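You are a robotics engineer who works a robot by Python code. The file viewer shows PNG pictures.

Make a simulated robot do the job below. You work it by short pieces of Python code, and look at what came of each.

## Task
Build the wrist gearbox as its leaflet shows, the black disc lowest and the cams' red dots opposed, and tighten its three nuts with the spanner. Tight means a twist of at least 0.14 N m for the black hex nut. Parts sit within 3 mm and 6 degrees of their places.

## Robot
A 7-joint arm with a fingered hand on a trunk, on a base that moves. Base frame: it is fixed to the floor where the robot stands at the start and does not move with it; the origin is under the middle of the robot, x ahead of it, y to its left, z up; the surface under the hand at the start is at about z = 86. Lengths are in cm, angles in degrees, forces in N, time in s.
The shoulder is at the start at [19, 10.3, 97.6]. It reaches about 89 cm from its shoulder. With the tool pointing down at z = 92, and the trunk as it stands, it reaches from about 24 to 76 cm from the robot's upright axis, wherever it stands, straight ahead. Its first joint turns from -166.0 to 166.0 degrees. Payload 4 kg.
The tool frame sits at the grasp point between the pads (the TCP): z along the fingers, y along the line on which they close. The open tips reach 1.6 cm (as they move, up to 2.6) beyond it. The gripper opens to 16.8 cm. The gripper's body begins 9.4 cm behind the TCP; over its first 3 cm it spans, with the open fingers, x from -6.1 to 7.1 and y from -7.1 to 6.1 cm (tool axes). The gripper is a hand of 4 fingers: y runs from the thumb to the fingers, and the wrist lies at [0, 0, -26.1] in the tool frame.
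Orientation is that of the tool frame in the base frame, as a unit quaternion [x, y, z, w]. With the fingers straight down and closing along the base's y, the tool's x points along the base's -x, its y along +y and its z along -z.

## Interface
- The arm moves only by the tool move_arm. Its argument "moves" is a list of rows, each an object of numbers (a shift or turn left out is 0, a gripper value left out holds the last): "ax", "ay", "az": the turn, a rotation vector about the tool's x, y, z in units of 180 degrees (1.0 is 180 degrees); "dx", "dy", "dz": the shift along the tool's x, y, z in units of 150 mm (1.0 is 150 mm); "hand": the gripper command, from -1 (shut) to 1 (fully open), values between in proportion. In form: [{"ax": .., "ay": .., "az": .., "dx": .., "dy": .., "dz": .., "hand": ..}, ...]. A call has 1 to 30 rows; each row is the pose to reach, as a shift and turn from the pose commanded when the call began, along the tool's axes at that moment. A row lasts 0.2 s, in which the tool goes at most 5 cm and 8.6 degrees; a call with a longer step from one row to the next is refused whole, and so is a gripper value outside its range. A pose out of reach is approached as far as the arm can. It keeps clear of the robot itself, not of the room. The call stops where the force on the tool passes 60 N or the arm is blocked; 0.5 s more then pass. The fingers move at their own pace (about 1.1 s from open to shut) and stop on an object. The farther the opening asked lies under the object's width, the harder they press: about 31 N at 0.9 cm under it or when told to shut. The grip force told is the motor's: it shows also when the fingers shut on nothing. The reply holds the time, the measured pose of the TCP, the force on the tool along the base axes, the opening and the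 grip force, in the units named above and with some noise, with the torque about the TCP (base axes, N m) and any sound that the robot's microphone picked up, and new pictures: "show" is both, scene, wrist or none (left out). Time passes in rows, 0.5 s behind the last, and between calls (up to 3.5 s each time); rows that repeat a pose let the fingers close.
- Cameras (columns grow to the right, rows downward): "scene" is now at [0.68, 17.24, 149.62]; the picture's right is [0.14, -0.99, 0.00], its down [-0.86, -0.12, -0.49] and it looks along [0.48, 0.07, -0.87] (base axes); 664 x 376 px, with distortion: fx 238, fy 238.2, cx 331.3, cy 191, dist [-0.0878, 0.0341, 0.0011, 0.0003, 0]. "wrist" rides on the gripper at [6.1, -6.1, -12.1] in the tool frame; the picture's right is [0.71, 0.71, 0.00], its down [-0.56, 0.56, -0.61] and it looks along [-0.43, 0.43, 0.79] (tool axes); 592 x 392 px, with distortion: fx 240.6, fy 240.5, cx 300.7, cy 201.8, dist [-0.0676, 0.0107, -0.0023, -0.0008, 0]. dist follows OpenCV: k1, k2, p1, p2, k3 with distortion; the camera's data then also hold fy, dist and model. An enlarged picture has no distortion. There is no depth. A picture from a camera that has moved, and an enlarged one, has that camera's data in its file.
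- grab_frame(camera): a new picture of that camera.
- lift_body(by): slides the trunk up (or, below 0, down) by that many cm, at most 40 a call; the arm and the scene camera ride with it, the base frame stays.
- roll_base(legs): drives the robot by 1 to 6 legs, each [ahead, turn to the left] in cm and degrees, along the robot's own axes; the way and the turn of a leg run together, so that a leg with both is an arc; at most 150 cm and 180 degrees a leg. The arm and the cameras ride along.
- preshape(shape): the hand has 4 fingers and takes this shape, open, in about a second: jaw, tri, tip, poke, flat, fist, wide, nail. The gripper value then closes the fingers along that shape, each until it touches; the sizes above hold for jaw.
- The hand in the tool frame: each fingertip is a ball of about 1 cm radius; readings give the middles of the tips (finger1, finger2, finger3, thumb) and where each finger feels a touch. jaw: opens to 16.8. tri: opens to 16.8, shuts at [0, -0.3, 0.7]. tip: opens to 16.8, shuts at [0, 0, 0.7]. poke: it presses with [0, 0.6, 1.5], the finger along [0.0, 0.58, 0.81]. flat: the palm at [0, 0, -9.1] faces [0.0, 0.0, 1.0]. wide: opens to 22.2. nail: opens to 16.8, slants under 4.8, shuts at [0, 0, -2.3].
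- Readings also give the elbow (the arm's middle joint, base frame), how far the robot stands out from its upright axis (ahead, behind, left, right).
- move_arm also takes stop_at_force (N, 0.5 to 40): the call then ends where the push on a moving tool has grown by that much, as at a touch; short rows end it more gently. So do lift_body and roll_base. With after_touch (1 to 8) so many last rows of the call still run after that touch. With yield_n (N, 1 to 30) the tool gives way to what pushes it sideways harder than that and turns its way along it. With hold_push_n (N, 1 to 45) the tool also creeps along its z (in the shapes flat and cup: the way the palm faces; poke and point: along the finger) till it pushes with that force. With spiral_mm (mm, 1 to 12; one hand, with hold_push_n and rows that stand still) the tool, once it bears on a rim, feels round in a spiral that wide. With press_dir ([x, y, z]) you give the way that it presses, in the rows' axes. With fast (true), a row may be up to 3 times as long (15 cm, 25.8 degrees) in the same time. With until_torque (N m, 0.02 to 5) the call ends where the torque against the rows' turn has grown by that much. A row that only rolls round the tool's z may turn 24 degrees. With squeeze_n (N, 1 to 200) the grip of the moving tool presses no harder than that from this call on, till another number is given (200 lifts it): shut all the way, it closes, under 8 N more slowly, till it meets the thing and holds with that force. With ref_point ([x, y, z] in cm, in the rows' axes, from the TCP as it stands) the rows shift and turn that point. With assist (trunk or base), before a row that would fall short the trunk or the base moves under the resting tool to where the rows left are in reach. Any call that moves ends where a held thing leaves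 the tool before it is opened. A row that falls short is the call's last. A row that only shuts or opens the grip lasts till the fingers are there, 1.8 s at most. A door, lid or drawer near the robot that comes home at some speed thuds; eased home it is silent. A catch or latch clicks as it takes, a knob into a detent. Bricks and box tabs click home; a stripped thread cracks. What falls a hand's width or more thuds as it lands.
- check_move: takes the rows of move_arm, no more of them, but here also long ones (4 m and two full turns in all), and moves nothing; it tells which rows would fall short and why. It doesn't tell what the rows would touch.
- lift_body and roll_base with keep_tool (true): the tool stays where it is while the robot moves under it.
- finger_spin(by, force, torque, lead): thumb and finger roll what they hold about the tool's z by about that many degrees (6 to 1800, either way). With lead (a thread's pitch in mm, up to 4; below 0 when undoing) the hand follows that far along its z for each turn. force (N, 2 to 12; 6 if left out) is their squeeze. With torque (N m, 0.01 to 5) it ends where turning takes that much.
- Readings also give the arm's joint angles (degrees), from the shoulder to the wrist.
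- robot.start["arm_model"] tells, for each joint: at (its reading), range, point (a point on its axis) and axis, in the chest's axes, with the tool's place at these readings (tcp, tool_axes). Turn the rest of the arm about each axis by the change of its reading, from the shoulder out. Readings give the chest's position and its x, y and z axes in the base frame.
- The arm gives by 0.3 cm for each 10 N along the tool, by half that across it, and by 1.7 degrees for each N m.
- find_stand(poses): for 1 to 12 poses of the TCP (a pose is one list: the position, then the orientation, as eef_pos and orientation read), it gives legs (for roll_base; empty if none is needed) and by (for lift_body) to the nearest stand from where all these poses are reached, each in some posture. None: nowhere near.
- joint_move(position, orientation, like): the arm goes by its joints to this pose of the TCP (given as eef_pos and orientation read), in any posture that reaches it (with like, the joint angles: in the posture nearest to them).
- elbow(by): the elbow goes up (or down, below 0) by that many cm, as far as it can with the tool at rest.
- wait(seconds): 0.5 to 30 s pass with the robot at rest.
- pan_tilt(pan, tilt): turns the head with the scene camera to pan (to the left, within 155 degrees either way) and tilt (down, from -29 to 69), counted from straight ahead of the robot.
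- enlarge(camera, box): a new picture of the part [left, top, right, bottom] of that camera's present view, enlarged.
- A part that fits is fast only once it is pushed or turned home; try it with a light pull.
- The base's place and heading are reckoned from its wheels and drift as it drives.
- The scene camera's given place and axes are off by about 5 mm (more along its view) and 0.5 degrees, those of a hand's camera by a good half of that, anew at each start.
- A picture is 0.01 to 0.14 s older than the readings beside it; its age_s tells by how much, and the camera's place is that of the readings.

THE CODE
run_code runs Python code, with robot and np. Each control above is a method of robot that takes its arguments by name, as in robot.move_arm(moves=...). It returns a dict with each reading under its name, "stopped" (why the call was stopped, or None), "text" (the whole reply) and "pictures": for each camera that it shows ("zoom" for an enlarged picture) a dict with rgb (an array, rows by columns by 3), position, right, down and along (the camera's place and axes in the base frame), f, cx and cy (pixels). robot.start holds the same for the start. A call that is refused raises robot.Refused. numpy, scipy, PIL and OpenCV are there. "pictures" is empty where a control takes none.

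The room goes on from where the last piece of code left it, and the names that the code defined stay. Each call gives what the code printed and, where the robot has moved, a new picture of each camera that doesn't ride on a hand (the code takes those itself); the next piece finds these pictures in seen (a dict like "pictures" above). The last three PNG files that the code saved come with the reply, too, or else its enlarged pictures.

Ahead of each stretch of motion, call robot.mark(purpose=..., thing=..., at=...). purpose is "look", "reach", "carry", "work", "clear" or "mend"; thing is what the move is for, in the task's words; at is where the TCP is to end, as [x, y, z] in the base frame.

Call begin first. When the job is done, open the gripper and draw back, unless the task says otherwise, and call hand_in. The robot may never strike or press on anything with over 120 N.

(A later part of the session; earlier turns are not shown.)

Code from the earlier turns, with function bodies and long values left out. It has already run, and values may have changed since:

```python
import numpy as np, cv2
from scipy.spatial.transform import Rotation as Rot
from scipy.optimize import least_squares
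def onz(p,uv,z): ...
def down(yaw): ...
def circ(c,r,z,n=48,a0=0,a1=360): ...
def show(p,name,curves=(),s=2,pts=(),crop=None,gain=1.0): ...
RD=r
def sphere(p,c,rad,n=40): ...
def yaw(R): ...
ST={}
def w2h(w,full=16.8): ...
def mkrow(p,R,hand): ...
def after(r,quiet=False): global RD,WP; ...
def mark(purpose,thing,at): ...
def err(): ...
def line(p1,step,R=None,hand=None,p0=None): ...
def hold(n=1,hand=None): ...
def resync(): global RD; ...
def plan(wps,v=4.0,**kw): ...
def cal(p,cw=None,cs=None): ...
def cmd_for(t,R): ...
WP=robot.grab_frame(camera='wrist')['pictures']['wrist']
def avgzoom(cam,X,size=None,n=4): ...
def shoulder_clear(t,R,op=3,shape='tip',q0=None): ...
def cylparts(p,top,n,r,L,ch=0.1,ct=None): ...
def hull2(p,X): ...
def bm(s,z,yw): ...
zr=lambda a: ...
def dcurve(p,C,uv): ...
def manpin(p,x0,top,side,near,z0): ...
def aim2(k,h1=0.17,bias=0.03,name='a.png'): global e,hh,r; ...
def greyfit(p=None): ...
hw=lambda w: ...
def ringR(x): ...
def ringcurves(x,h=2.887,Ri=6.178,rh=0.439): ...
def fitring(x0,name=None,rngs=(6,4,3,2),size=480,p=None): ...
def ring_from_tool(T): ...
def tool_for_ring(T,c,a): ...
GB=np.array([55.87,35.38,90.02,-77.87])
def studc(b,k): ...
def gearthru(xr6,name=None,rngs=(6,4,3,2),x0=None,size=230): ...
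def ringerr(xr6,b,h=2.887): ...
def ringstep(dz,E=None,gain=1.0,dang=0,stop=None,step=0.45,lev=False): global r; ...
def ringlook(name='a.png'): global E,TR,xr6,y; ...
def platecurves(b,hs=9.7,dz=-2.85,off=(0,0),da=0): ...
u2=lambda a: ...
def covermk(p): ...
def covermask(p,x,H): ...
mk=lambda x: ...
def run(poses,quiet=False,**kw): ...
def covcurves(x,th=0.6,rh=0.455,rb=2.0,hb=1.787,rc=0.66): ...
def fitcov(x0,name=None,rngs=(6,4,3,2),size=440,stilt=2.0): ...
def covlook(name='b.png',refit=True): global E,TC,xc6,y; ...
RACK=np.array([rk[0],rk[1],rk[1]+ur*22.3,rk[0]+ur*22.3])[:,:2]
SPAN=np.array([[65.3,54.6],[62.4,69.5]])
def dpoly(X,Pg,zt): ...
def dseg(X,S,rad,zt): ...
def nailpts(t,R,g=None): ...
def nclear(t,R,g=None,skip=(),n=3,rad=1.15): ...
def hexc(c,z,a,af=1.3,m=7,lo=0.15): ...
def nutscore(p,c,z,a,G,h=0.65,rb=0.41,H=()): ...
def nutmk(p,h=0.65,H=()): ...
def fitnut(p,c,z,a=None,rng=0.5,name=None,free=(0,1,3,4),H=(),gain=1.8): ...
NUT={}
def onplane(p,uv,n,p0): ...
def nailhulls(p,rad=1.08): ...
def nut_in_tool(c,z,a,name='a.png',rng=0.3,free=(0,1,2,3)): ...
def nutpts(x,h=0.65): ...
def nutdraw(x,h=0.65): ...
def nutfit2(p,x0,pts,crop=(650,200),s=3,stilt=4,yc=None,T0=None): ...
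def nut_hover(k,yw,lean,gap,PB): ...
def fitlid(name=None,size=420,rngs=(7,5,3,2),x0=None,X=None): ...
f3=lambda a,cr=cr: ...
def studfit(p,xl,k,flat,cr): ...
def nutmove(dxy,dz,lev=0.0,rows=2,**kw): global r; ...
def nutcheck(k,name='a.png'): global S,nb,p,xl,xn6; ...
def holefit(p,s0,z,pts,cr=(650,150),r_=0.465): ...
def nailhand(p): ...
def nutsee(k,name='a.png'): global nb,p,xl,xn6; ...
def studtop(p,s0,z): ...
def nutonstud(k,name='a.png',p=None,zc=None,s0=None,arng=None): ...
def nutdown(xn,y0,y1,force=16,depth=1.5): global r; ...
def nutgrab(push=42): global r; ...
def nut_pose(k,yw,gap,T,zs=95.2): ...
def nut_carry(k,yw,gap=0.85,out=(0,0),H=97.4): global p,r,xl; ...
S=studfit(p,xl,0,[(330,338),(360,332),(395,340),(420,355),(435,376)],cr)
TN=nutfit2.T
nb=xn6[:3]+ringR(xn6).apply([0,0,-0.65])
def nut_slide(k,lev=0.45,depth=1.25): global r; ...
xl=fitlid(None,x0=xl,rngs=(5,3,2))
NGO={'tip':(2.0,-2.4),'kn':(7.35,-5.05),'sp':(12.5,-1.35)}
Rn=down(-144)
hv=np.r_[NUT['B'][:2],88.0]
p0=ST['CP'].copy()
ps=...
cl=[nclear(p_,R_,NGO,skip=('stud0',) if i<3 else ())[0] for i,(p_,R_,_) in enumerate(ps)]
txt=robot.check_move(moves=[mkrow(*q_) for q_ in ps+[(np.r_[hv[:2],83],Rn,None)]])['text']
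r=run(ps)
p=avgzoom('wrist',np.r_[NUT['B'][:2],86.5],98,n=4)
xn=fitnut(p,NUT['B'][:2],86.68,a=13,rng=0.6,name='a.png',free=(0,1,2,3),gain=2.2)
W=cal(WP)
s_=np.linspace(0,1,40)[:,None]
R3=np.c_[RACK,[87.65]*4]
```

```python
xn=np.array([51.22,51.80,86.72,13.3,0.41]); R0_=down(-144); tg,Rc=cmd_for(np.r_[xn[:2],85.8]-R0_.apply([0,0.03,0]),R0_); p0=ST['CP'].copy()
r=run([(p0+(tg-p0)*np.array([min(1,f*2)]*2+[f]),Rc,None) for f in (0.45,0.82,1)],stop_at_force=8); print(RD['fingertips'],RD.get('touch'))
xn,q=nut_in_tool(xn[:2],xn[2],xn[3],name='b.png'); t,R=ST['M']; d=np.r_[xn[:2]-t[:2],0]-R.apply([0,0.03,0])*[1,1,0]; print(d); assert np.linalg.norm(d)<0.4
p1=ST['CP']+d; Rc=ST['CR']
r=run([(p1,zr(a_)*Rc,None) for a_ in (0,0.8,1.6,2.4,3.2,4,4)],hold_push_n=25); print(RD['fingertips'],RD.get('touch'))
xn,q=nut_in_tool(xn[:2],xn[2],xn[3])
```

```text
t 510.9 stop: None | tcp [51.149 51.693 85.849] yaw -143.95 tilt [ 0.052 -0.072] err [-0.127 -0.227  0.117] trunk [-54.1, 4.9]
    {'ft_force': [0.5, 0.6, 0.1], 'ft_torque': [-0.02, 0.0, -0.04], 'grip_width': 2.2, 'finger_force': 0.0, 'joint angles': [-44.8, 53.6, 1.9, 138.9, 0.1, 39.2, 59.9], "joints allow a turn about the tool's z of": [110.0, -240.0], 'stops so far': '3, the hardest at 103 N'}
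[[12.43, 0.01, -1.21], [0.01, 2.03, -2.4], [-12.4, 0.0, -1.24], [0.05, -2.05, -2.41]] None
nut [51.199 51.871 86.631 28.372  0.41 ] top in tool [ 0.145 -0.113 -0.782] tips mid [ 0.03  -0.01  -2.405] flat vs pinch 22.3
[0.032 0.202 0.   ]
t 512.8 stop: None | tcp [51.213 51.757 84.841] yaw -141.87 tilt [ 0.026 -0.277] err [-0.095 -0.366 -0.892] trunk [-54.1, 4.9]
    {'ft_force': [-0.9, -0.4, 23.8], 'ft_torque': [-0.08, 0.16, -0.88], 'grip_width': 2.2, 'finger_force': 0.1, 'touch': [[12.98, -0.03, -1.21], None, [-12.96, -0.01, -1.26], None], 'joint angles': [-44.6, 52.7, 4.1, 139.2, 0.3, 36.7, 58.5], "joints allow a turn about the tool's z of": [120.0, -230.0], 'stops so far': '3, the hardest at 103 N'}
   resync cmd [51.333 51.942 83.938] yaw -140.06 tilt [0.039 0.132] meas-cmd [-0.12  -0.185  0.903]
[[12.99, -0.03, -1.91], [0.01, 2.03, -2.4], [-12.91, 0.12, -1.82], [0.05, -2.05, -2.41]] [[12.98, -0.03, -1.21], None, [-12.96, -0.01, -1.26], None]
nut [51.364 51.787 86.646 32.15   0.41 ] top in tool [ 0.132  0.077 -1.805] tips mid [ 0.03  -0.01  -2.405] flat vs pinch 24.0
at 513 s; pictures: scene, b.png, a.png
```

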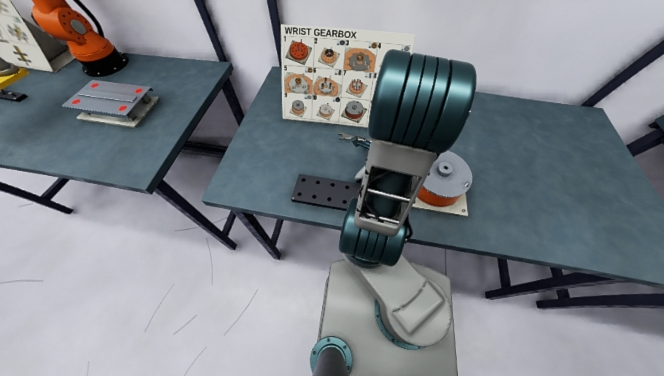

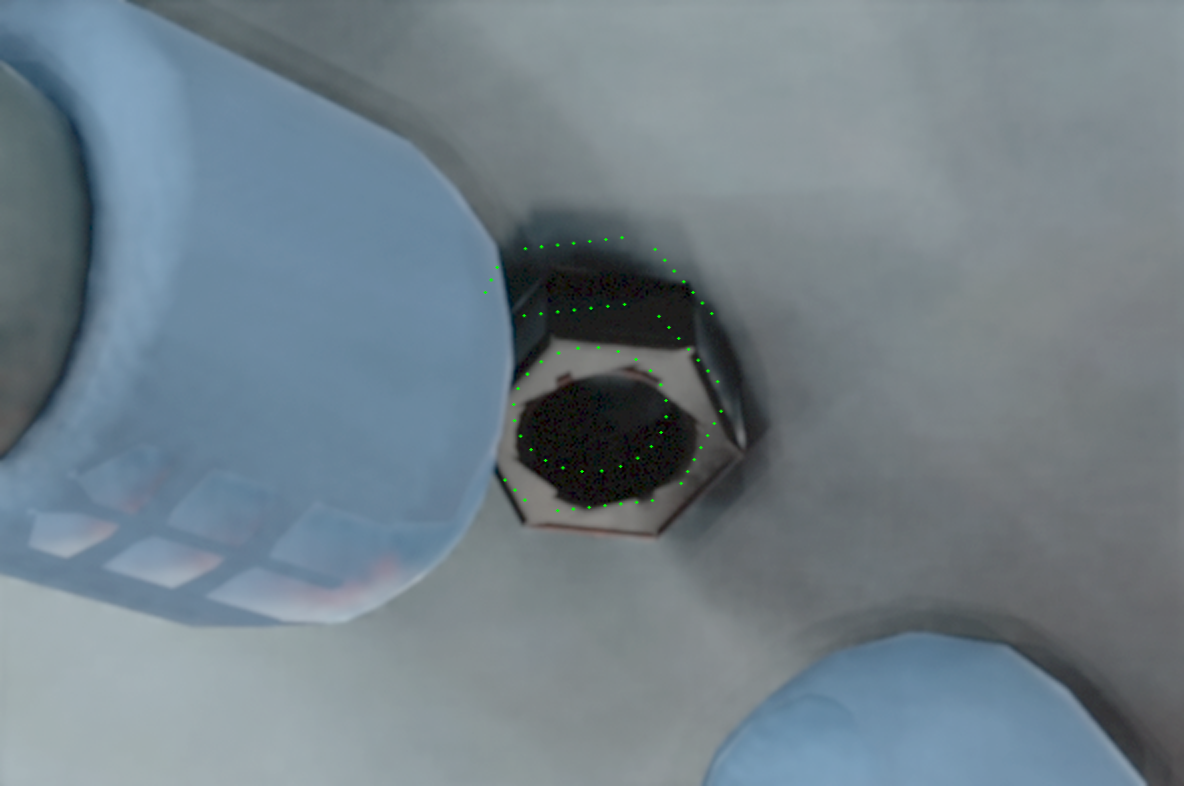

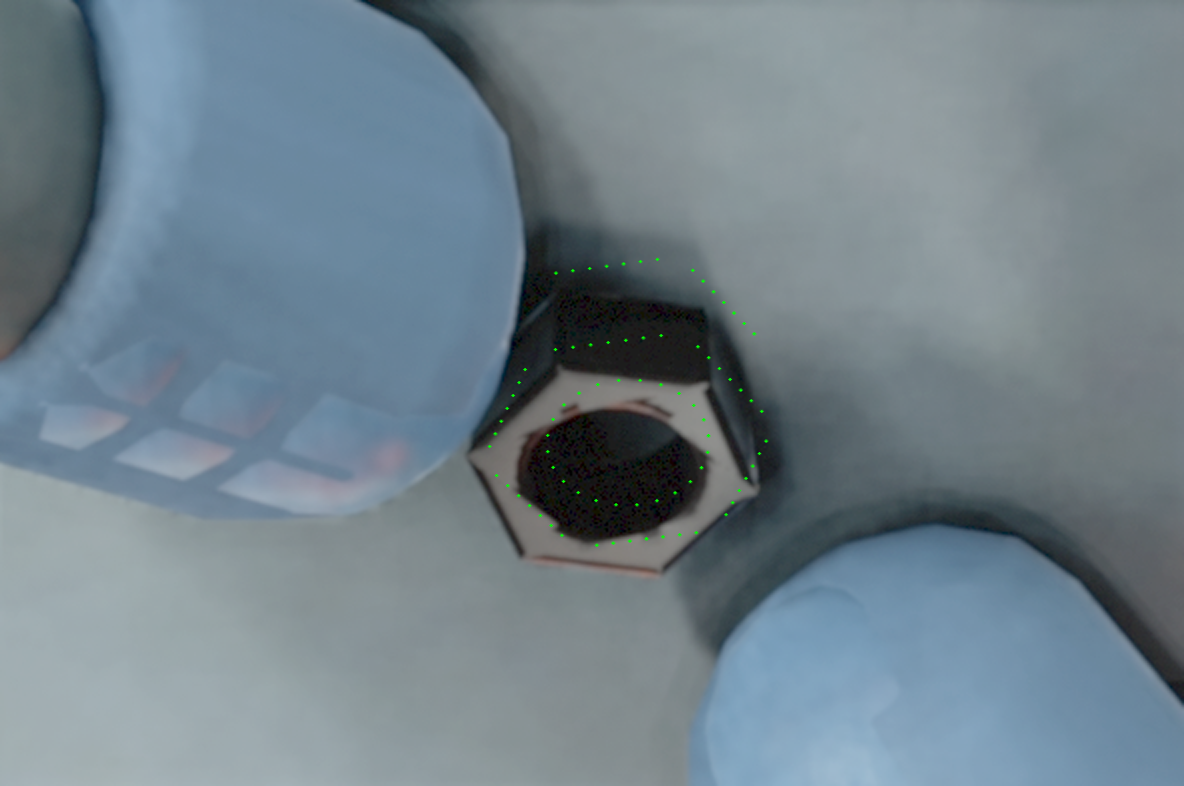

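```python
p=avgzoom('wrist',np.array([51.199,51.871,86.331]),110,n=2); t,R=ST['M']
Cn=u2([(562,366),(707,385),(758,492),(664,574),(523,558),(470,455)])
zt=t[2]+1.23+0.65; V=onz(p,Cn,zt); c=V.mean(0); print(c,np.linalg.norm(V-c,axis=1),(np.degrees(np.arctan2(*(V-c)[:,1::-1].T))+30)%60,'in tool',R.inv().apply(c-t))
show(p,'a.png',pts=Cn,gain=2)
```

```text
[51.28  51.659 86.721] [0.737 0.728 0.747 0.737 0.74  0.739] [13.687 14.257 13.294 14.225 13.469 13.192] in tool [-0.014  0.126 -1.879]
at 513 s; pictures: a.png
```

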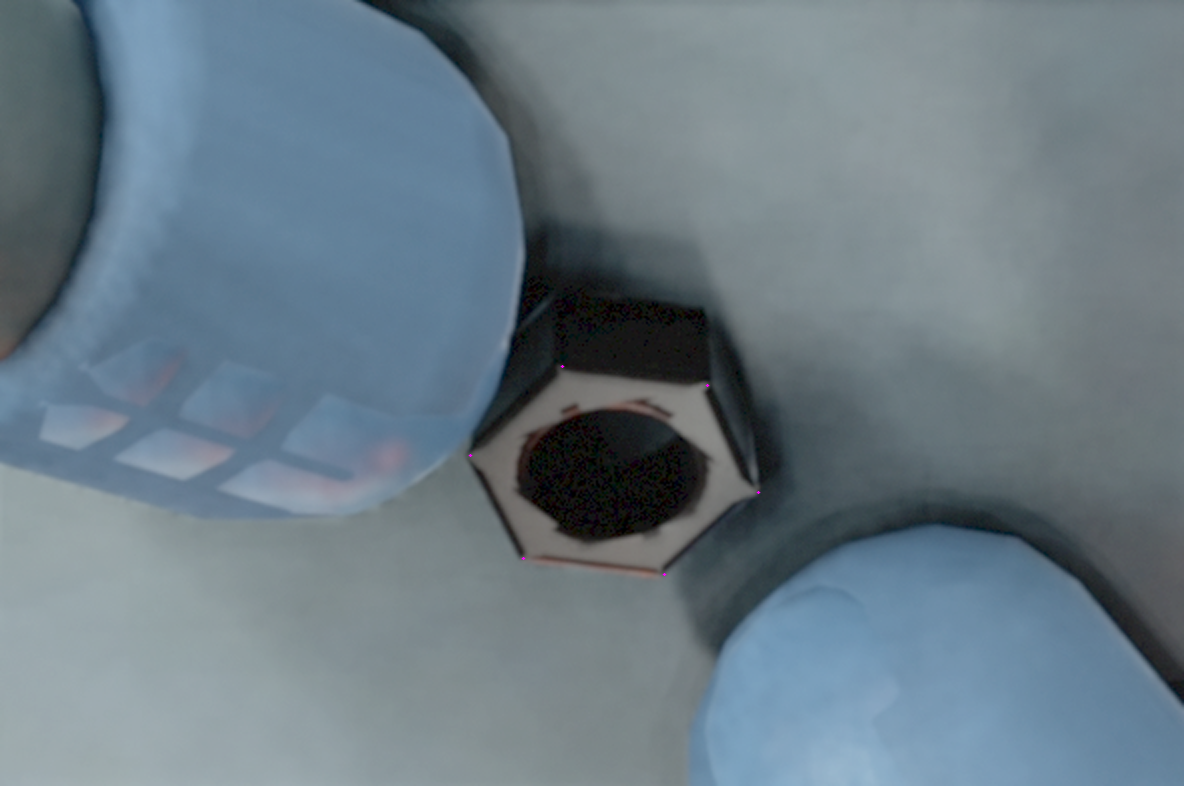

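```python
def nutgrab(push=24,up=3.1):
    global r
    r=run(hold(1,-1.0),squeeze_n=5,hold_push_n=push); print(RD['fingertips'],RD.get('touch'))
    t,R=ST['M']; p0=ST['CP'].copy(); dy=yaw(R)-yaw(ST['CR']); Rc=ST['CR']; z1=t[2]+up; n=int(np.ceil((z1-p0[2])/0.8))
    mark('carry','black hex nut',np.r_[studc(GB,nutgrab.k),93.3])
    r=run([(np.r_[p0[:2],p0[2]+(z1-p0[2])*(i+1)/n],zr(dy*min(1,(i+1)/2))*Rc,None) for i in range(n)]); print(RD['fingertips'],RD.get('touch'))
    t,R=ST['M']; p=avgzoom('wrist',t+R.apply([0,0,-0.9]),98,n=4); x=ring_from_tool(TN)
    show(p,'a.png',nutdraw(x)[:12],gain=2.6,s=3,crop=(650,150,1350,1100)); return p
nutgrab.k=2; p=nutgrab()
for yw in (-200,-190,-180,-174,-168):
    R=down(yw); t=np.r_[studc(GB,2),93.2]; print(yw,nclear(t,R,skip=('stud2',)),shoulder_clear(t,R,2))
```

```text
t 514.1 stop: None | tcp [51.23  51.882 84.758] yaw -141.74 tilt [ 0.202 -0.145] err [-0.104 -0.059  0.821] trunk [-54.1, 4.9]
    {'ft_force': [1.2, -0.6, 23.1], 'ft_torque': [-0.12, 0.19, -0.76], 'grip_width': 0.8, 'finger_force': 5.3, 'touch': [[12.99, -0.01, -1.2], [-0.11, 0.7, -1.93], [-13.04, -0.07, -1.29], [-0.05, -0.61, -1.89]], 'joint angles': [-44.6, 52.7, 4.1, 139.3, 0.2, 36.4, 58.3], "joints allow a turn about the tool's z of": [120.0, -230.0], 'stops so far': '3, the hardest at 103 N'}
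   resync cmd [51.337 51.961 83.883] yaw -140.07 tilt [0.038 0.125] meas-cmd [-0.107 -0.079  0.875]
[[12.99, -0.03, -1.91], [0.02, 1.36, -2.5], [-13.06, 0.08, -1.87], [0.04, -1.18, -2.32]] [[12.99, -0.01, -1.2], [-0.11, 0.7, -1.93], [-13.04, -0.07, -1.29], [-0.05, -0.61, -1.89]]
t 515.6 stop: None | tcp [51.187 51.799 87.943] yaw -141.64 tilt [0.111 0.035] err [-0.15  -0.163  0.085] trunk [-54.1, 4.9]
    {'ft_force': [-0.6, 0.4, -1.0], 'ft_torque': [0.0, 0.0, 0.03], 'grip_width': 0.64, 'finger_force': 4.9, 'touch': [None, [-0.05, 0.62, -1.67], None, [0.03, -0.68, -1.52]], 'joint angles': [-47.4, 57.1, -0.5, 136.0, -0.1, 44.4, 56.9], "joints allow a turn about the tool's z of": [120.0, -250.0], 'stops so far': '3, the hardest at 103 N'}
[[10.9, 0.02, 0.01], [-0.02, 1.22, -2.52], [-10.8, 0.09, 0.1], [0.04, -1.18, -2.32]] [None, [-0.05, 0.62, -1.67], None, [0.03, -0.68, -1.52]]
-200 [(0.51, 'boss', 'th'), (0.7, 'gear', 'th'), (3.5, 'gear', 'body')] (16.6, array([-24.,  75.,  -3., 126.,  -0.,  57.,  74.]))
-190 [(0.56, 'boss', 'th'), (0.7, 'gear', 'th'), (3.5, 'gear', 'body')] (17.7, array([-23.,  74.,  -3., 126.,  -0.,  57.,  64.]))
-180 [(0.7, 'gear', 'th'), (0.79, 'boss', 'th'), (3.5, 'gear', 'body')] (19.3, array([-23.,  73.,  -3., 127.,  -0.,  57.,  54.]))
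-174 [(0.56, 'gear', 's+'), (1.02, 'boss', 'th'), (3.5, 'gear', 'body')] (20.3, array([-23.,  73.,  -3., 127.,  -0.,  57.,  48.]))
-168 [(-0.16, 'gear', 's+'), (1.34, 'boss', 'th'), (3.5, 'gear', 'body')] (21.5, array([-22.,  73.,  -4., 127.,  -0.,  57.,  43.]))
at 516 s; pictures: scene, a.png
```

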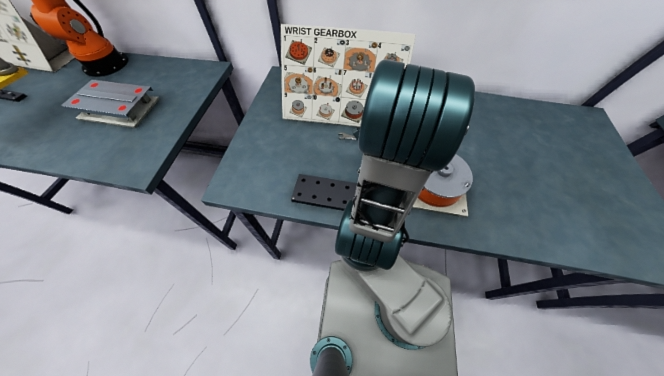

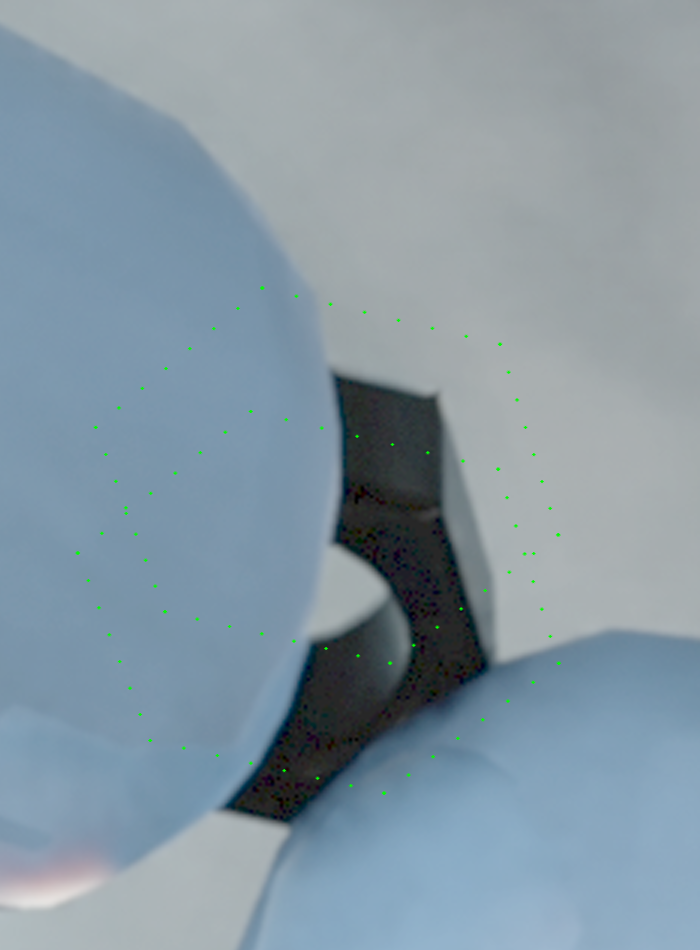

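```python
cr=(650,150); x0=ring_from_tool(TN); x0[4:]=0
xn6=nutfit2(p,x0,[('B',0,(438,394)),('Be',0,[(332,371)]),('T',0,(441,514)),('Te',0,[(345,490)]),('Te',5,[(464,590),(487,664)]),('Te',3,[(222,810),(288,825)]),('c',0,[(332,541),(380,568),(411,635),(398,685)]),('c',1,[(388,597),(350,627),(310,641)])],crop=cr,yc=0.08)
TN=nutfit2.T
R,hv,p0,u,L=nut_carry(2,-180)
ps=plan([(p0+[-0.2,0.3,5],None,None,1.8),(np.r_[p0[:2]+u*2,98.2],zr(-5)*ST['CR'],None,2.8),(np.r_[hv[:2]-u*2.5,98.3],R,None,3.5),(hv+[0,0,1.0],R,None,1.8),(hv,R,None,1.0)],blend=1.2,v=3.5,w=6)
cl=[nclear(p_,R_)[0] for p_,R_,_ in ps]; print(len(ps),cl,min(shoulder_clear(p_,R_,2)[0] for p_,R_,_ in ps))
txt=robot.check_move(moves=[mkrow(*q_) for q_ in ps[:30]])['text'].split('\n')[0]; print(txt); assert 'every' in txt and min(cl)[0]>0.9
r=run(ps); print(RD['fingertips'],RD.get('touch'))
fitlid.n=1; xl=fitlid('b.png',x0=np.r_[GB[:2],93.72,GB[3]]); print(xl)
t,R=ST['M']; p=avgzoom('wrist',t+R.apply([0,0,-0.9]),98,n=5)
show(p,'a.png',[circ(studc(xl,2),0.29,xl[2]+1.49,16),circ(studc(xl,2),0.465,xl[2],16)]+nutdraw(ring_from_tool(TN))[:12],gain=2.6,s=3,crop=(650,100,1350,1100))
```

```text
nut [51.21  51.601 89.632  8.964 -3.033 -2.321] sd [0.01 0.04 0.05 0.79 0.6  0.78] rms 1.11 in tool [-0.102  0.171 -1.689] axis [ 0.172 -3.775]
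15 [(1.77, 'gear', 'f2'), (2.37, 'gear', 'f2'), (3.52, 'gear', 'f2'), (4.82, 'gear', 'f2'), (6.47, 'gear', 'f2'), (6.96, 'gear', 'f2'), (5.37, 'stud1', 'f2'), (4.51, 'stud1', 'f2'), (3.46, 'gear', 's+'), (1.94, 'stud0', 's+'), (3.33, 'gear', 's+'), (3.08, 'gear', 's+'), (2.41, 'gear', 's+'), (1.9, 'stud2', 'f2'), (1.21, 'stud2', 'f2')] 16.2
every row is in reach
t 519.1 stop: None | tcp [53.658 28.685 95.018] yaw -179.76 tilt [ 0.153 -0.043] err [-0.106 -0.056  0.009] trunk [-54.1, 4.9]
    {'ft_force': [1.0, 0.8, 0.0], 'ft_torque': [-0.02, 0.01, 0.04], 'grip_width': 0.59, 'finger_force': 5.7, 'touch': [None, [0.03, 0.57, -1.58], None, [0.03, -0.76, -1.34]], 'joint angles': [-20.8, 70.6, -6.0, 125.7, -0.1, 60.3, 54.9], "joints allow a turn about the tool's z of": [110.0, -260.0], 'stops so far': '3, the hardest at 103 N'}
[[10.16, 0.07, 0.22], [-0.02, 1.22, -2.52], [-10.09, -0.02, 0.31], [-0.12, -1.29, -2.29]] [None, [0.03, 0.57, -1.58], None, [0.03, -0.76, -1.34]]
fit n 63 med|r| 0.13 inl 0.92
[ 55.805  35.209  93.696 -77.87 ]
at 519 s; pictures: scene, b.png, a.png
```

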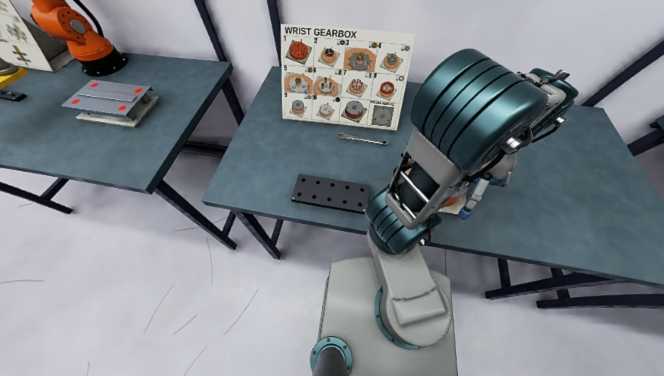

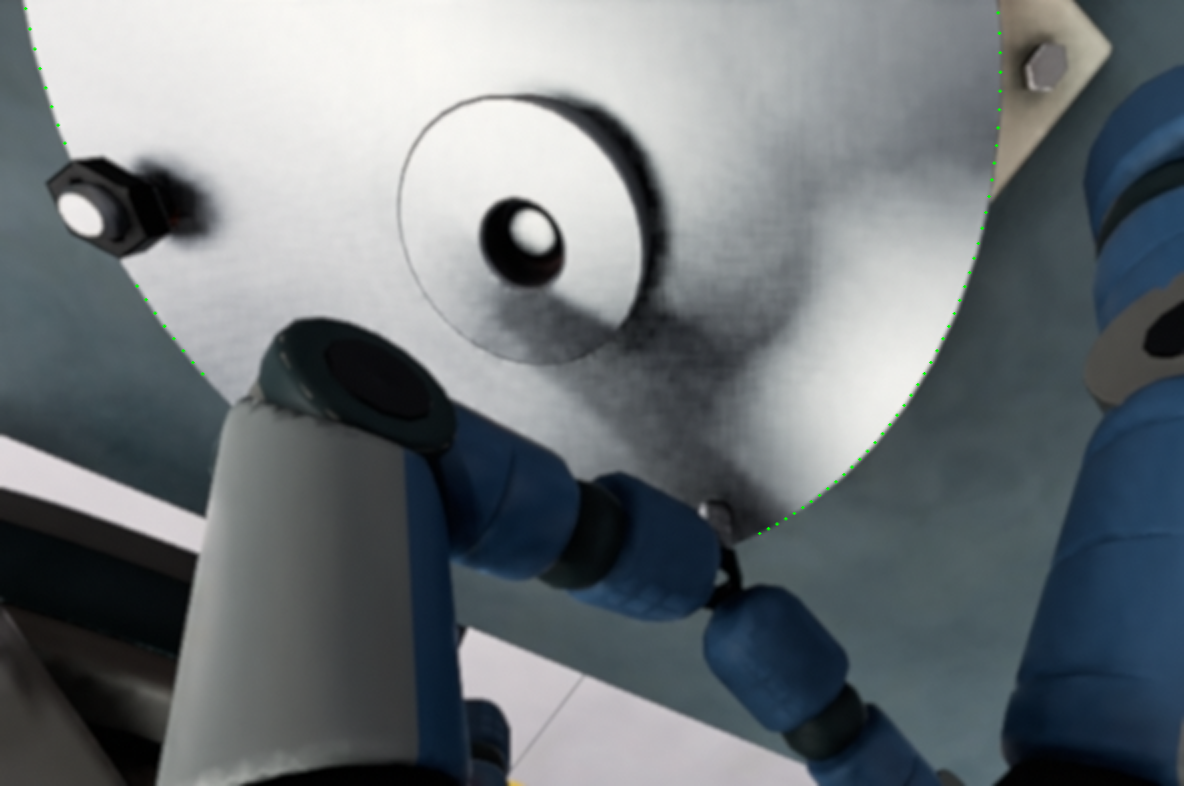

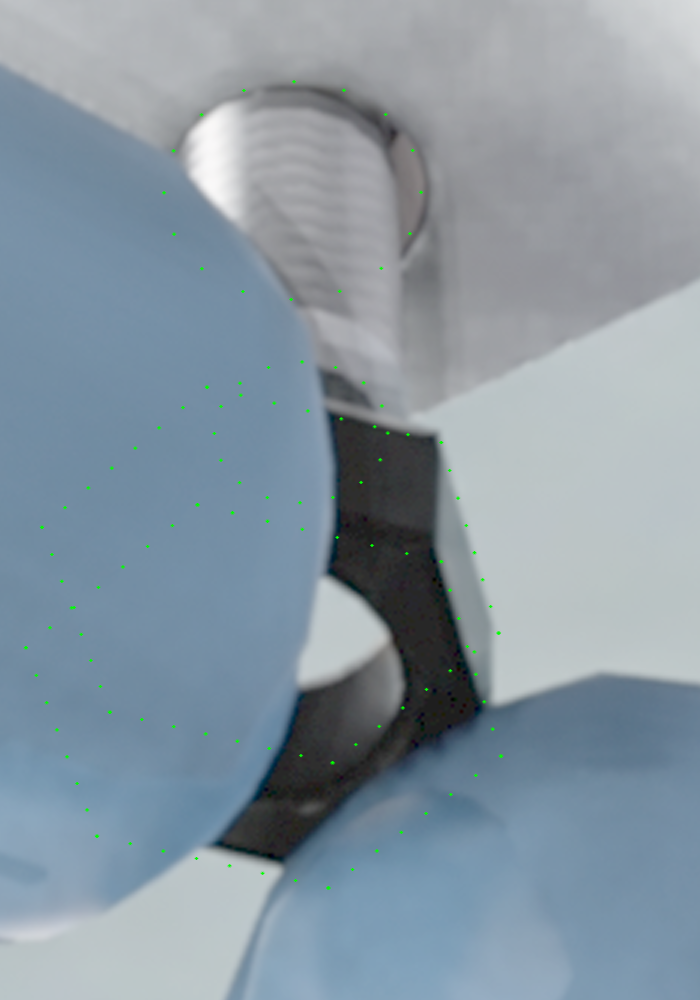

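```python
cr=(650,100)
S=studfit(p,xl,2,[(320,368),(345,377),(365,392),(378,410)],cr)
hc=holefit(p,S,xl[2],[(183,142),(240,93),(295,84),(380,108),(428,190),(410,255)],cr); print('right side of stud'); 
def res(x):
    cp=cylparts(p,np.r_[x,xl[2]+1.49],np.array([0,0,1.]),0.395,1.6,0.29); C=circ(x,0.29,xl[2]+1.49,64)
    return np.r_[dcurve(p,np.vstack([C,C[:1]]),f3([(320,368),(345,377),(365,392),(378,410)],cr)),dcurve(p,cp['s2'],f3([(396,200),(401,300),(406,380)],cr))]
so=least_squares(res,S[:2]); print(so.x,so.fun.round(1)); S=np.r_[so.x,xl[2]+1.49]; SOFF=S[:2]-studc(xl,2)
x0=ring_from_tool(TN)
xn6=nutfit2(p,x0,[('B',0,(440,430)),('Be',0,[(326,400)]),('T',0,(434,548)),('Te',0,[(338,524)]),('Te',5,[(457,630),(480,705)]),('Te',3,[(212,846),(282,863)]),('c',0,[(327,574),(375,608),(404,675),(392,725)]),('c',1,[(389,638),(350,672),(299,690)])],crop=cr,yc=0.02)
TN=nutfit2.T; nb=xn6[:3]+ringR(xn6).apply([0,0,-0.65]); print('nut bottom - stud top',nb-S)
nutmove((S-nb)[:2],-(nb-S)[2]+0.22,lev=0.6); nutcheck(2)
```

```text
stud [53.587 28.364 95.211] off [-0.008  0.007] over cover 1.52
hole [53.608 28.331] [-1.  -1.1  0.1  0.4 -0.1 -1.8]
right side of stud
[53.573 28.368] [ 0.5  0.1 -0.3 -0.9 -0.2  0.5  0.7]
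nut [ 53.606  28.605  96.752 -28.688  -6.626  -1.246] sd [0.01 0.   0.01 0.79 0.71 0.69] rms 1.11 in tool [-0.048  0.082 -1.734] axis [-1.063 -6.573]
nut bottom - stud top [0.047 0.162 0.92 ]
t 520.0 stop: None | tcp [53.55  28.655 94.361] yaw -179.99 tilt [-0.576  3.833] err [-0.153  0.001  0.039] trunk [-54.1, 4.9]
    {'ft_force': [0.2, -0.2, -0.5], 'ft_torque': [0.02, -0.02, 0.0], 'grip_width': 0.58, 'finger_force': 4.9, 'touch': [None, [-0.03, 0.62, -1.49], None, [-0.02, -0.69, -1.41]], 'joint angles': [-18.3, 71.8, -4.2, 125.3, -5.6, 61.6, 56.3], "joints allow a turn about the tool's z of": [110.0, -260.0], 'stops so far': '3, the hardest at 103 N'}
fit n 62 med|r| 0.11 inl 0.90
lid [ 55.741  35.247  93.718 -77.87 ] nut bottom - stud top [0.016 0.02  0.228] tilt [-2.751 -0.493] [None, [-0.03, 0.62, -1.49], None, [-0.02, -0.69, -1.41]]
at 520 s; pictures: scene, a.png
```

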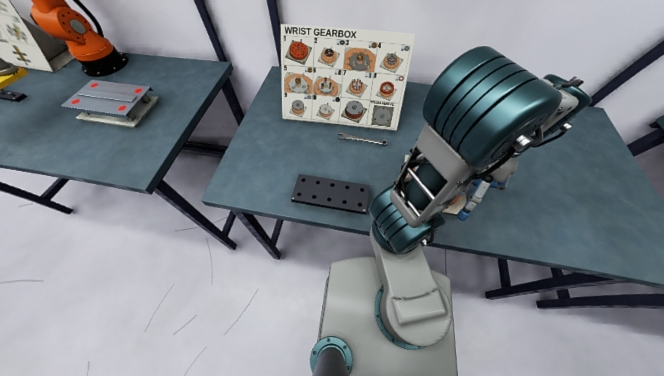

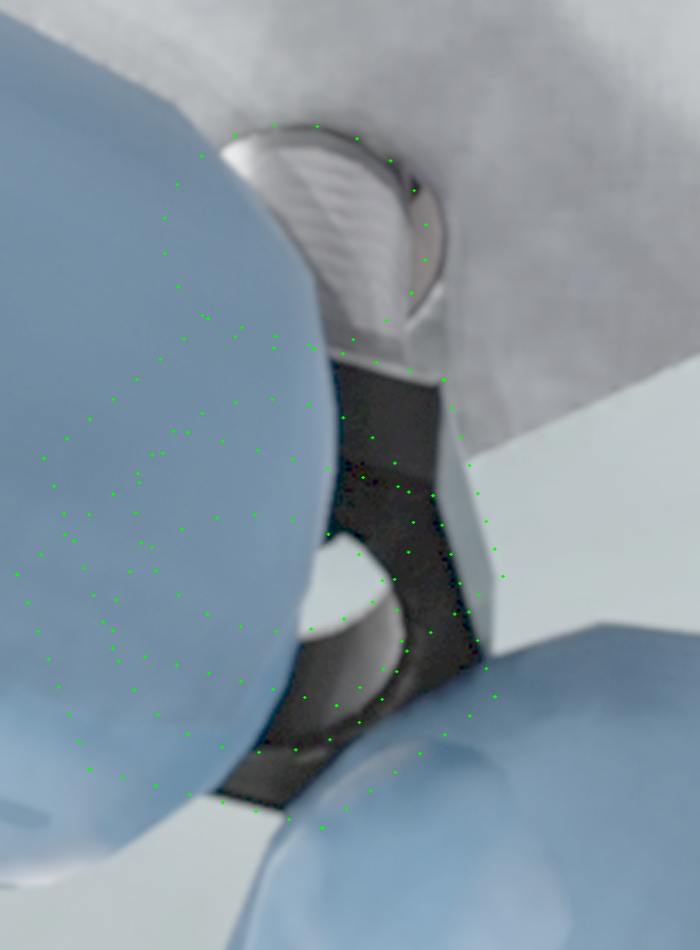

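```python
nut_slide(2,lev=0.3,depth=1.2)
```

```text
t 522.8 stop: stopped in row 10: the force on the tool changed by as much as was asked; the commanded pose now lies on the row's line, as far along as the tool got | tcp [53.597 28.53  93.18 ] yaw 179.83 tilt [-0.933  4.844] err [-0.087 -0.119  0.058] trunk [-54.1, 4.9]
    {'ft_force': [0.0, 0.2, 0.1], 'ft_torque': [-0.01, 0.0, 0.03], 'grip_width': 0.63, 'finger_force': 4.9, 'touch': [None, [-0.03, 0.57, -1.5], None, [0.03, -0.68, -1.5]], 'joint angles': [-17.7, 71.8, -2.6, 126.2, -6.3, 59.9, 56.2], "joints allow a turn about the tool's z of": [110.0, -240.0], 'stops so far': '3, the hardest at 103 N', 'stopped in row 10': "the force on the tool changed by as much as was asked; the commanded pose now lies on the row's line, as far along as the tool got"}
   resync cmd [53.708 28.534 93.22 ] yaw 179.97 tilt [-0.903  4.79 ] meas-cmd [-0.111 -0.004 -0.041]
[[10.16, 0.07, 0.22], [0.04, 1.18, -2.34], [-10.09, -0.02, 0.31], [0.04, -1.18, -2.4]] [None, [-0.03, 0.57, -1.5], None, [0.03, -0.68, -1.5]]
fit n 67 med|r| 0.13 inl 0.94
[ 55.856  35.131  93.695 -77.87 ] nut bottom - stud [-0.069  0.004 -0.934]
at 523 s; pictures: scene, a.png
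```

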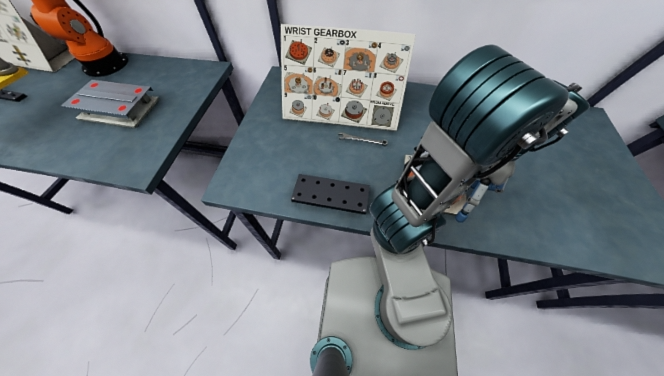

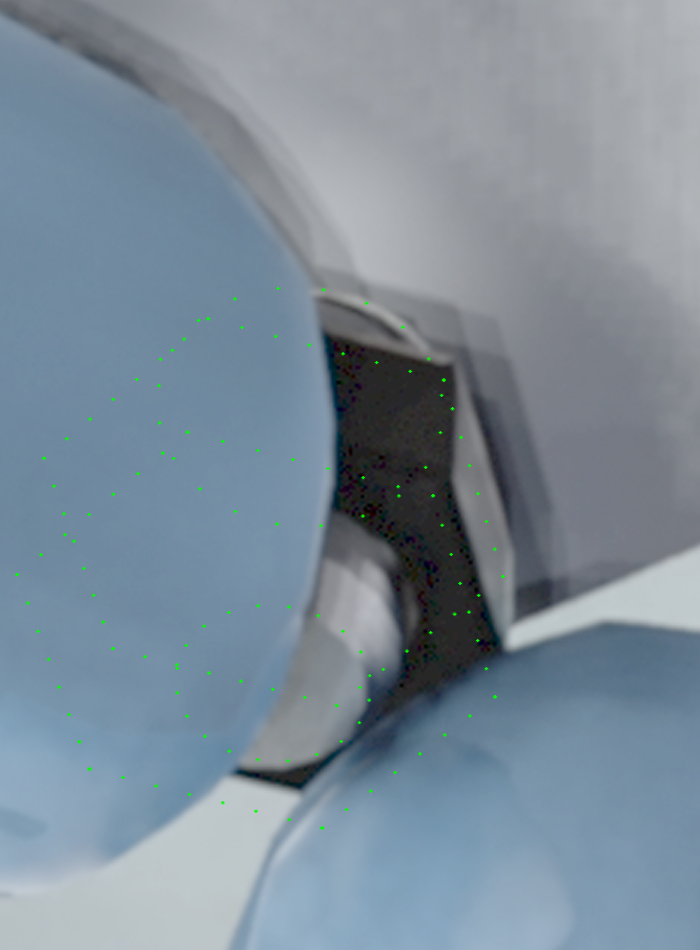

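```python
print([ (j.get('range'),) for j in robot.start['arm_model']['joints']] if isinstance(robot.start['arm_model'],dict) and 'joints' in robot.start['arm_model'] else robot.start['arm_model'])
p0=ST['CP'].copy(); Rr=ST['CR']; Rv=down(180); D=(Rv*Rr.inv()).as_rotvec(); tg=np.r_[studc(GB,2)+[0.15,-0.1],98.4]
mark('clear','black hex nut',tg)
r=run([(p0,Rr,w2h(2.1)),(p0+[0,0,0.9],Rr,None),(np.r_[p0[:2],95.8],Rot.from_rotvec(D*0.4)*Rr,None),(np.r_[tg[:2],97.5],Rv,None),(tg,Rv,None)],squeeze_n=200)
mark('reach','black hex nut',np.r_[studc(GB,2),95.55])
after(robot.preshape(shape='jaw')); ST['hand']=1.0; resync()
xl=fitlid('b.png',x0=xl); print(xl); h,a=nutonstud(2)
```

```text
{'at': [-38.35, 14.48, -18.52, 105.97, 0.1, 92.55, -66.23], 'range': [[-164.0, 164.0], [-135.0, 135.0], [-84.0, 118.0], [2.0, 147.0], [-84.0, 84.0], [-115.0, 115.0], [-172.0, 172.0]], 'point': [[6.0, -0.01, -15.97], [19.02, 10.29, -7.97], [19.02, 10.29, 0.01], [14.52, 8.29, 26.02], [33.7, 16.78, 30.55], [40.54, 19.79, 30.88], [40.54, 19.79, 23.88]], 'axis': [[0.0, 0.0001, -1.0], [0.0, 0.0001, -1.0], [-0.4047, 0.9145, 0.0001], [-0.4047, 0.9145, 0.0001], [0.0407, 0.0181, -0.999], [-0.403, 0.9152, 0.0002], [-0.0001, 0.0002, -1.0]], 'slides': [False, False, False, False, False, False, False], 'tcp': [40.54, 19.8, 4.81], 'tool_axes': [[-1.0, 0.0, 0.0001], [0.0, 1.0, 0.0002], [-0.0001, 0.0002, -1.0]]}
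t 524.8 stop: None | tcp [53.559 28.516 98.538] yaw -179.89 tilt [ 0.079 -0.058] err [-0.252  0.089  0.138] trunk [-54.1, 4.9]
    {'ft_force': [0.1, -1.1, 0.1], 'ft_torque': [0.0, -0.01, -0.02], 'grip_width': 2.14, 'finger_force': 0.0, 'joint angles': [-19.8, 69.7, -9.2, 121.5, 0.0, 67.6, 55.0], "joints allow a turn about the tool's z of": [110.0, -240.0], 'stops so far': '3, the hardest at 103 N'}
t 525.7 stop: None | tcp [53.57  28.494 98.503] yaw -179.92 tilt [ 0.006 -0.038] err [-0.241  0.066  0.103] trunk [-54.1, 4.9]
    {'ft_force': [-0.1, -0.3, 0.8], 'ft_torque': [0.02, 0.0, -0.01], 'grip_width': 16.75, 'finger_force': 0.1, 'joint angles': [-19.8, 69.6, -9.1, 121.4, 0.1, 67.6, 55.0], 'stops so far': '3, the hardest at 103 N'}
   resync cmd [53.848 28.364 98.41 ] yaw -179.99 tilt [ 0.    -0.019] meas-cmd [-0.278  0.13   0.093]
fit n 90 med|r| 0.10 inl 0.93
[ 55.72   35.207  93.7   -77.87 ]
stud [53.527 28.356] nut: gap 0.349  flat dir 30.0
at 526 s; pictures: scene, b.png, a.png
```

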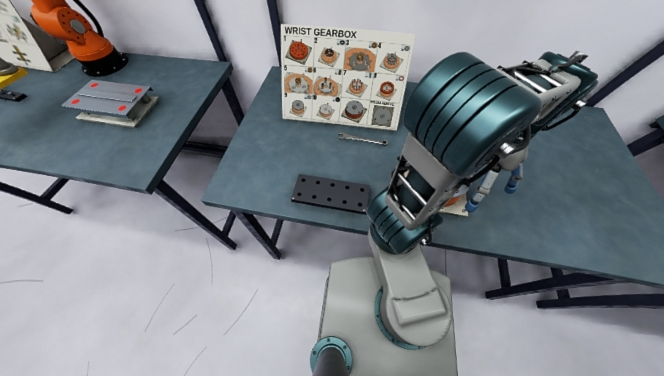

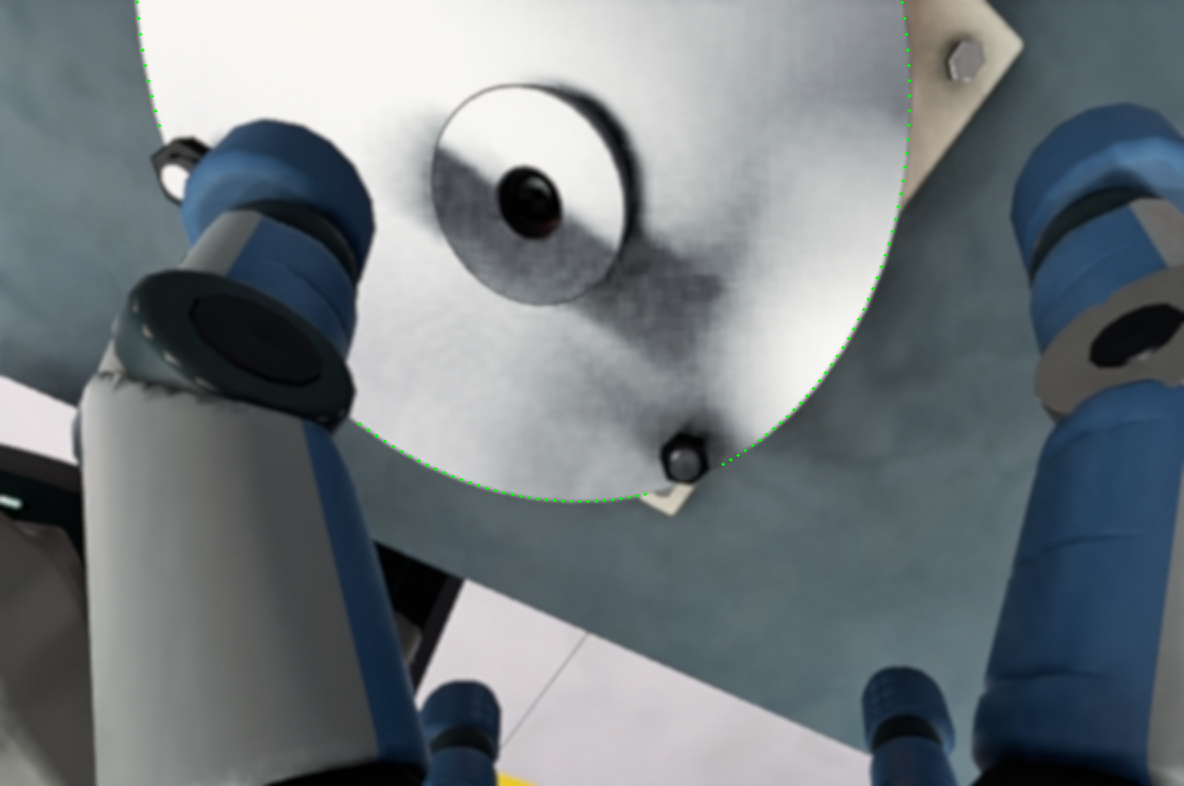

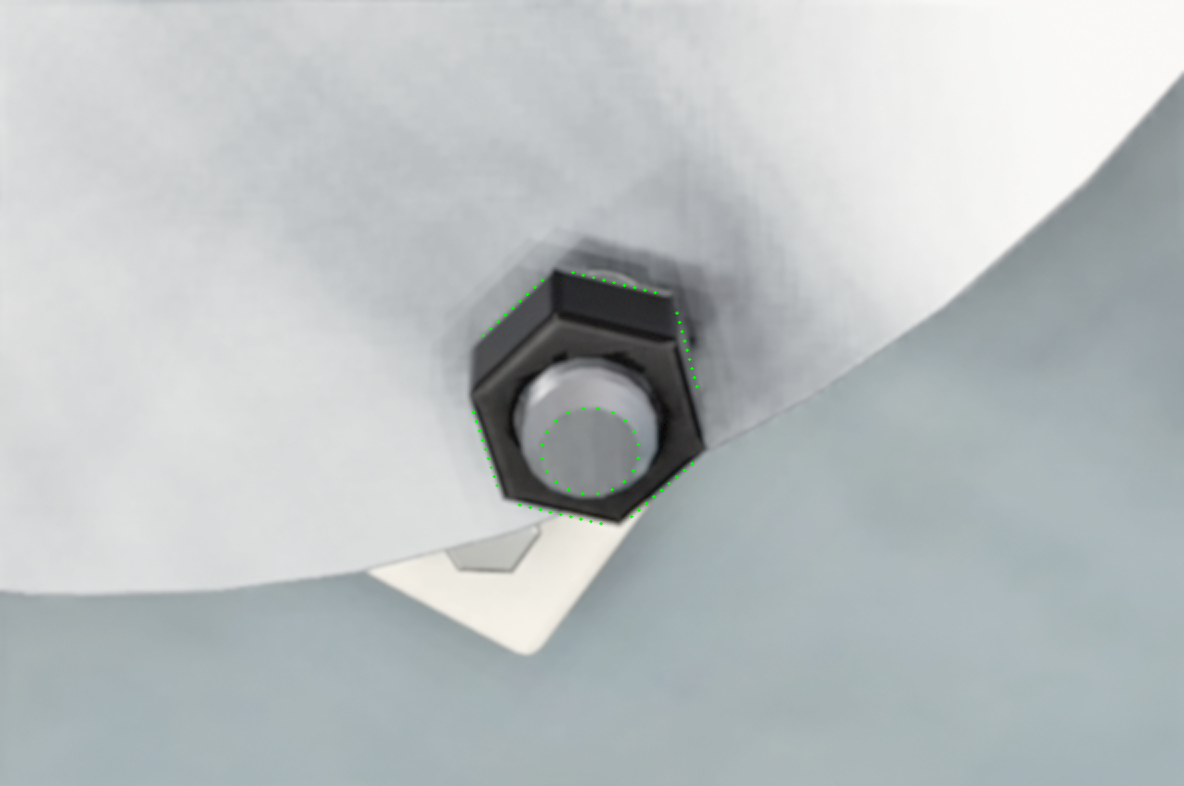

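```python
def tonut(s,zc,hb=1.2):
    global r
    t,R=ST['M']; tg=np.r_[s,zc+hb+0.7]-err()-R.apply([0,0.03,0]); p0=ST['CP'].copy(); Rc=ST['CR']; return tg
tg=tonut(nutonstud.s,xl[2]); p0=ST['CP'].copy(); Rc=ST['CR']
ps=[(np.r_[tg[:2],z_],Rc,w2h(2.0)) for z_ in (98.35,98.2,98.0,97.8,97.5,97.0,96.3,tg[2]+0.15,tg[2])]
r=run(ps,stop_at_force=8); print(RD['fingertips'],RD.get('touch'))
def jawlook(k,name='a.png'):
    global xl
    xl=fitlid(None,x0=xl,rngs=(6,4,3,2)); h,a=nutonstud(k,name); t,R=ST['M']; q=R.inv().apply(np.r_[nutonstud.s,xl[2]]-t); print('lid',xl,'stud foot in tool',q,'j7',RD['joint angles'][6]); return h,a,q
_nl=nailhulls
def nailhulls(p,rad=1.08):
    t,R=ST['M']; H=[]
    for f in RD['fingertips']:
        f=np.array(f,float); rr=np.hypot(*f[:2])
        if rr>6: continue
        u=np.r_[f[:2]/rr,0]; dirn=u*0.89+[0,0,-0.45] if f[2]<-1 else u*0.62+[0,0,-0.78]
        H.append(hull2(p,np.vstack([sphere(p,t+R.apply(f),rad),sphere(p,t+R.apply(f+dirn*3),rad+0.05)])))
    return [h_ for h_ in H if h_ is not None]
h,a,q=jawlook(2)
```

```text
t 528.2 stop: None | tcp [53.677 28.191 95.476] yaw 179.88 tilt [ 0.048 -0.104] err [-0.128 -0.066 -0.03 ] trunk [-54.1, 4.9]
    {'ft_force': [-0.5, 0.7, -0.4], 'ft_torque': [0.03, 0.02, -0.05], 'grip_width': 1.93, 'finger_force': 0.0, 'joint angles': [-19.8, 70.0, -6.8, 125.5, 0.1, 61.2, 54.7], "joints allow a turn about the tool's z of": [110.0, -240.0], 'stops so far': '3, the hardest at 103 N'}
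[[1.9, -0.01, 0.57], [0.01, 2.01, 0.56], [-2.05, 0.05, 0.57], [0.0, -1.83, 0.72]] None
fit n 59 med|r| 0.14 inl 0.98
stud [53.677 28.227] nut: gap 0.480  flat dir 30.2
lid [ 55.919  35.069  93.699 -77.87 ] stud foot in tool [-0.002 -0.04   1.777] j7 54.7
at 528 s; pictures: scene, a.png
```

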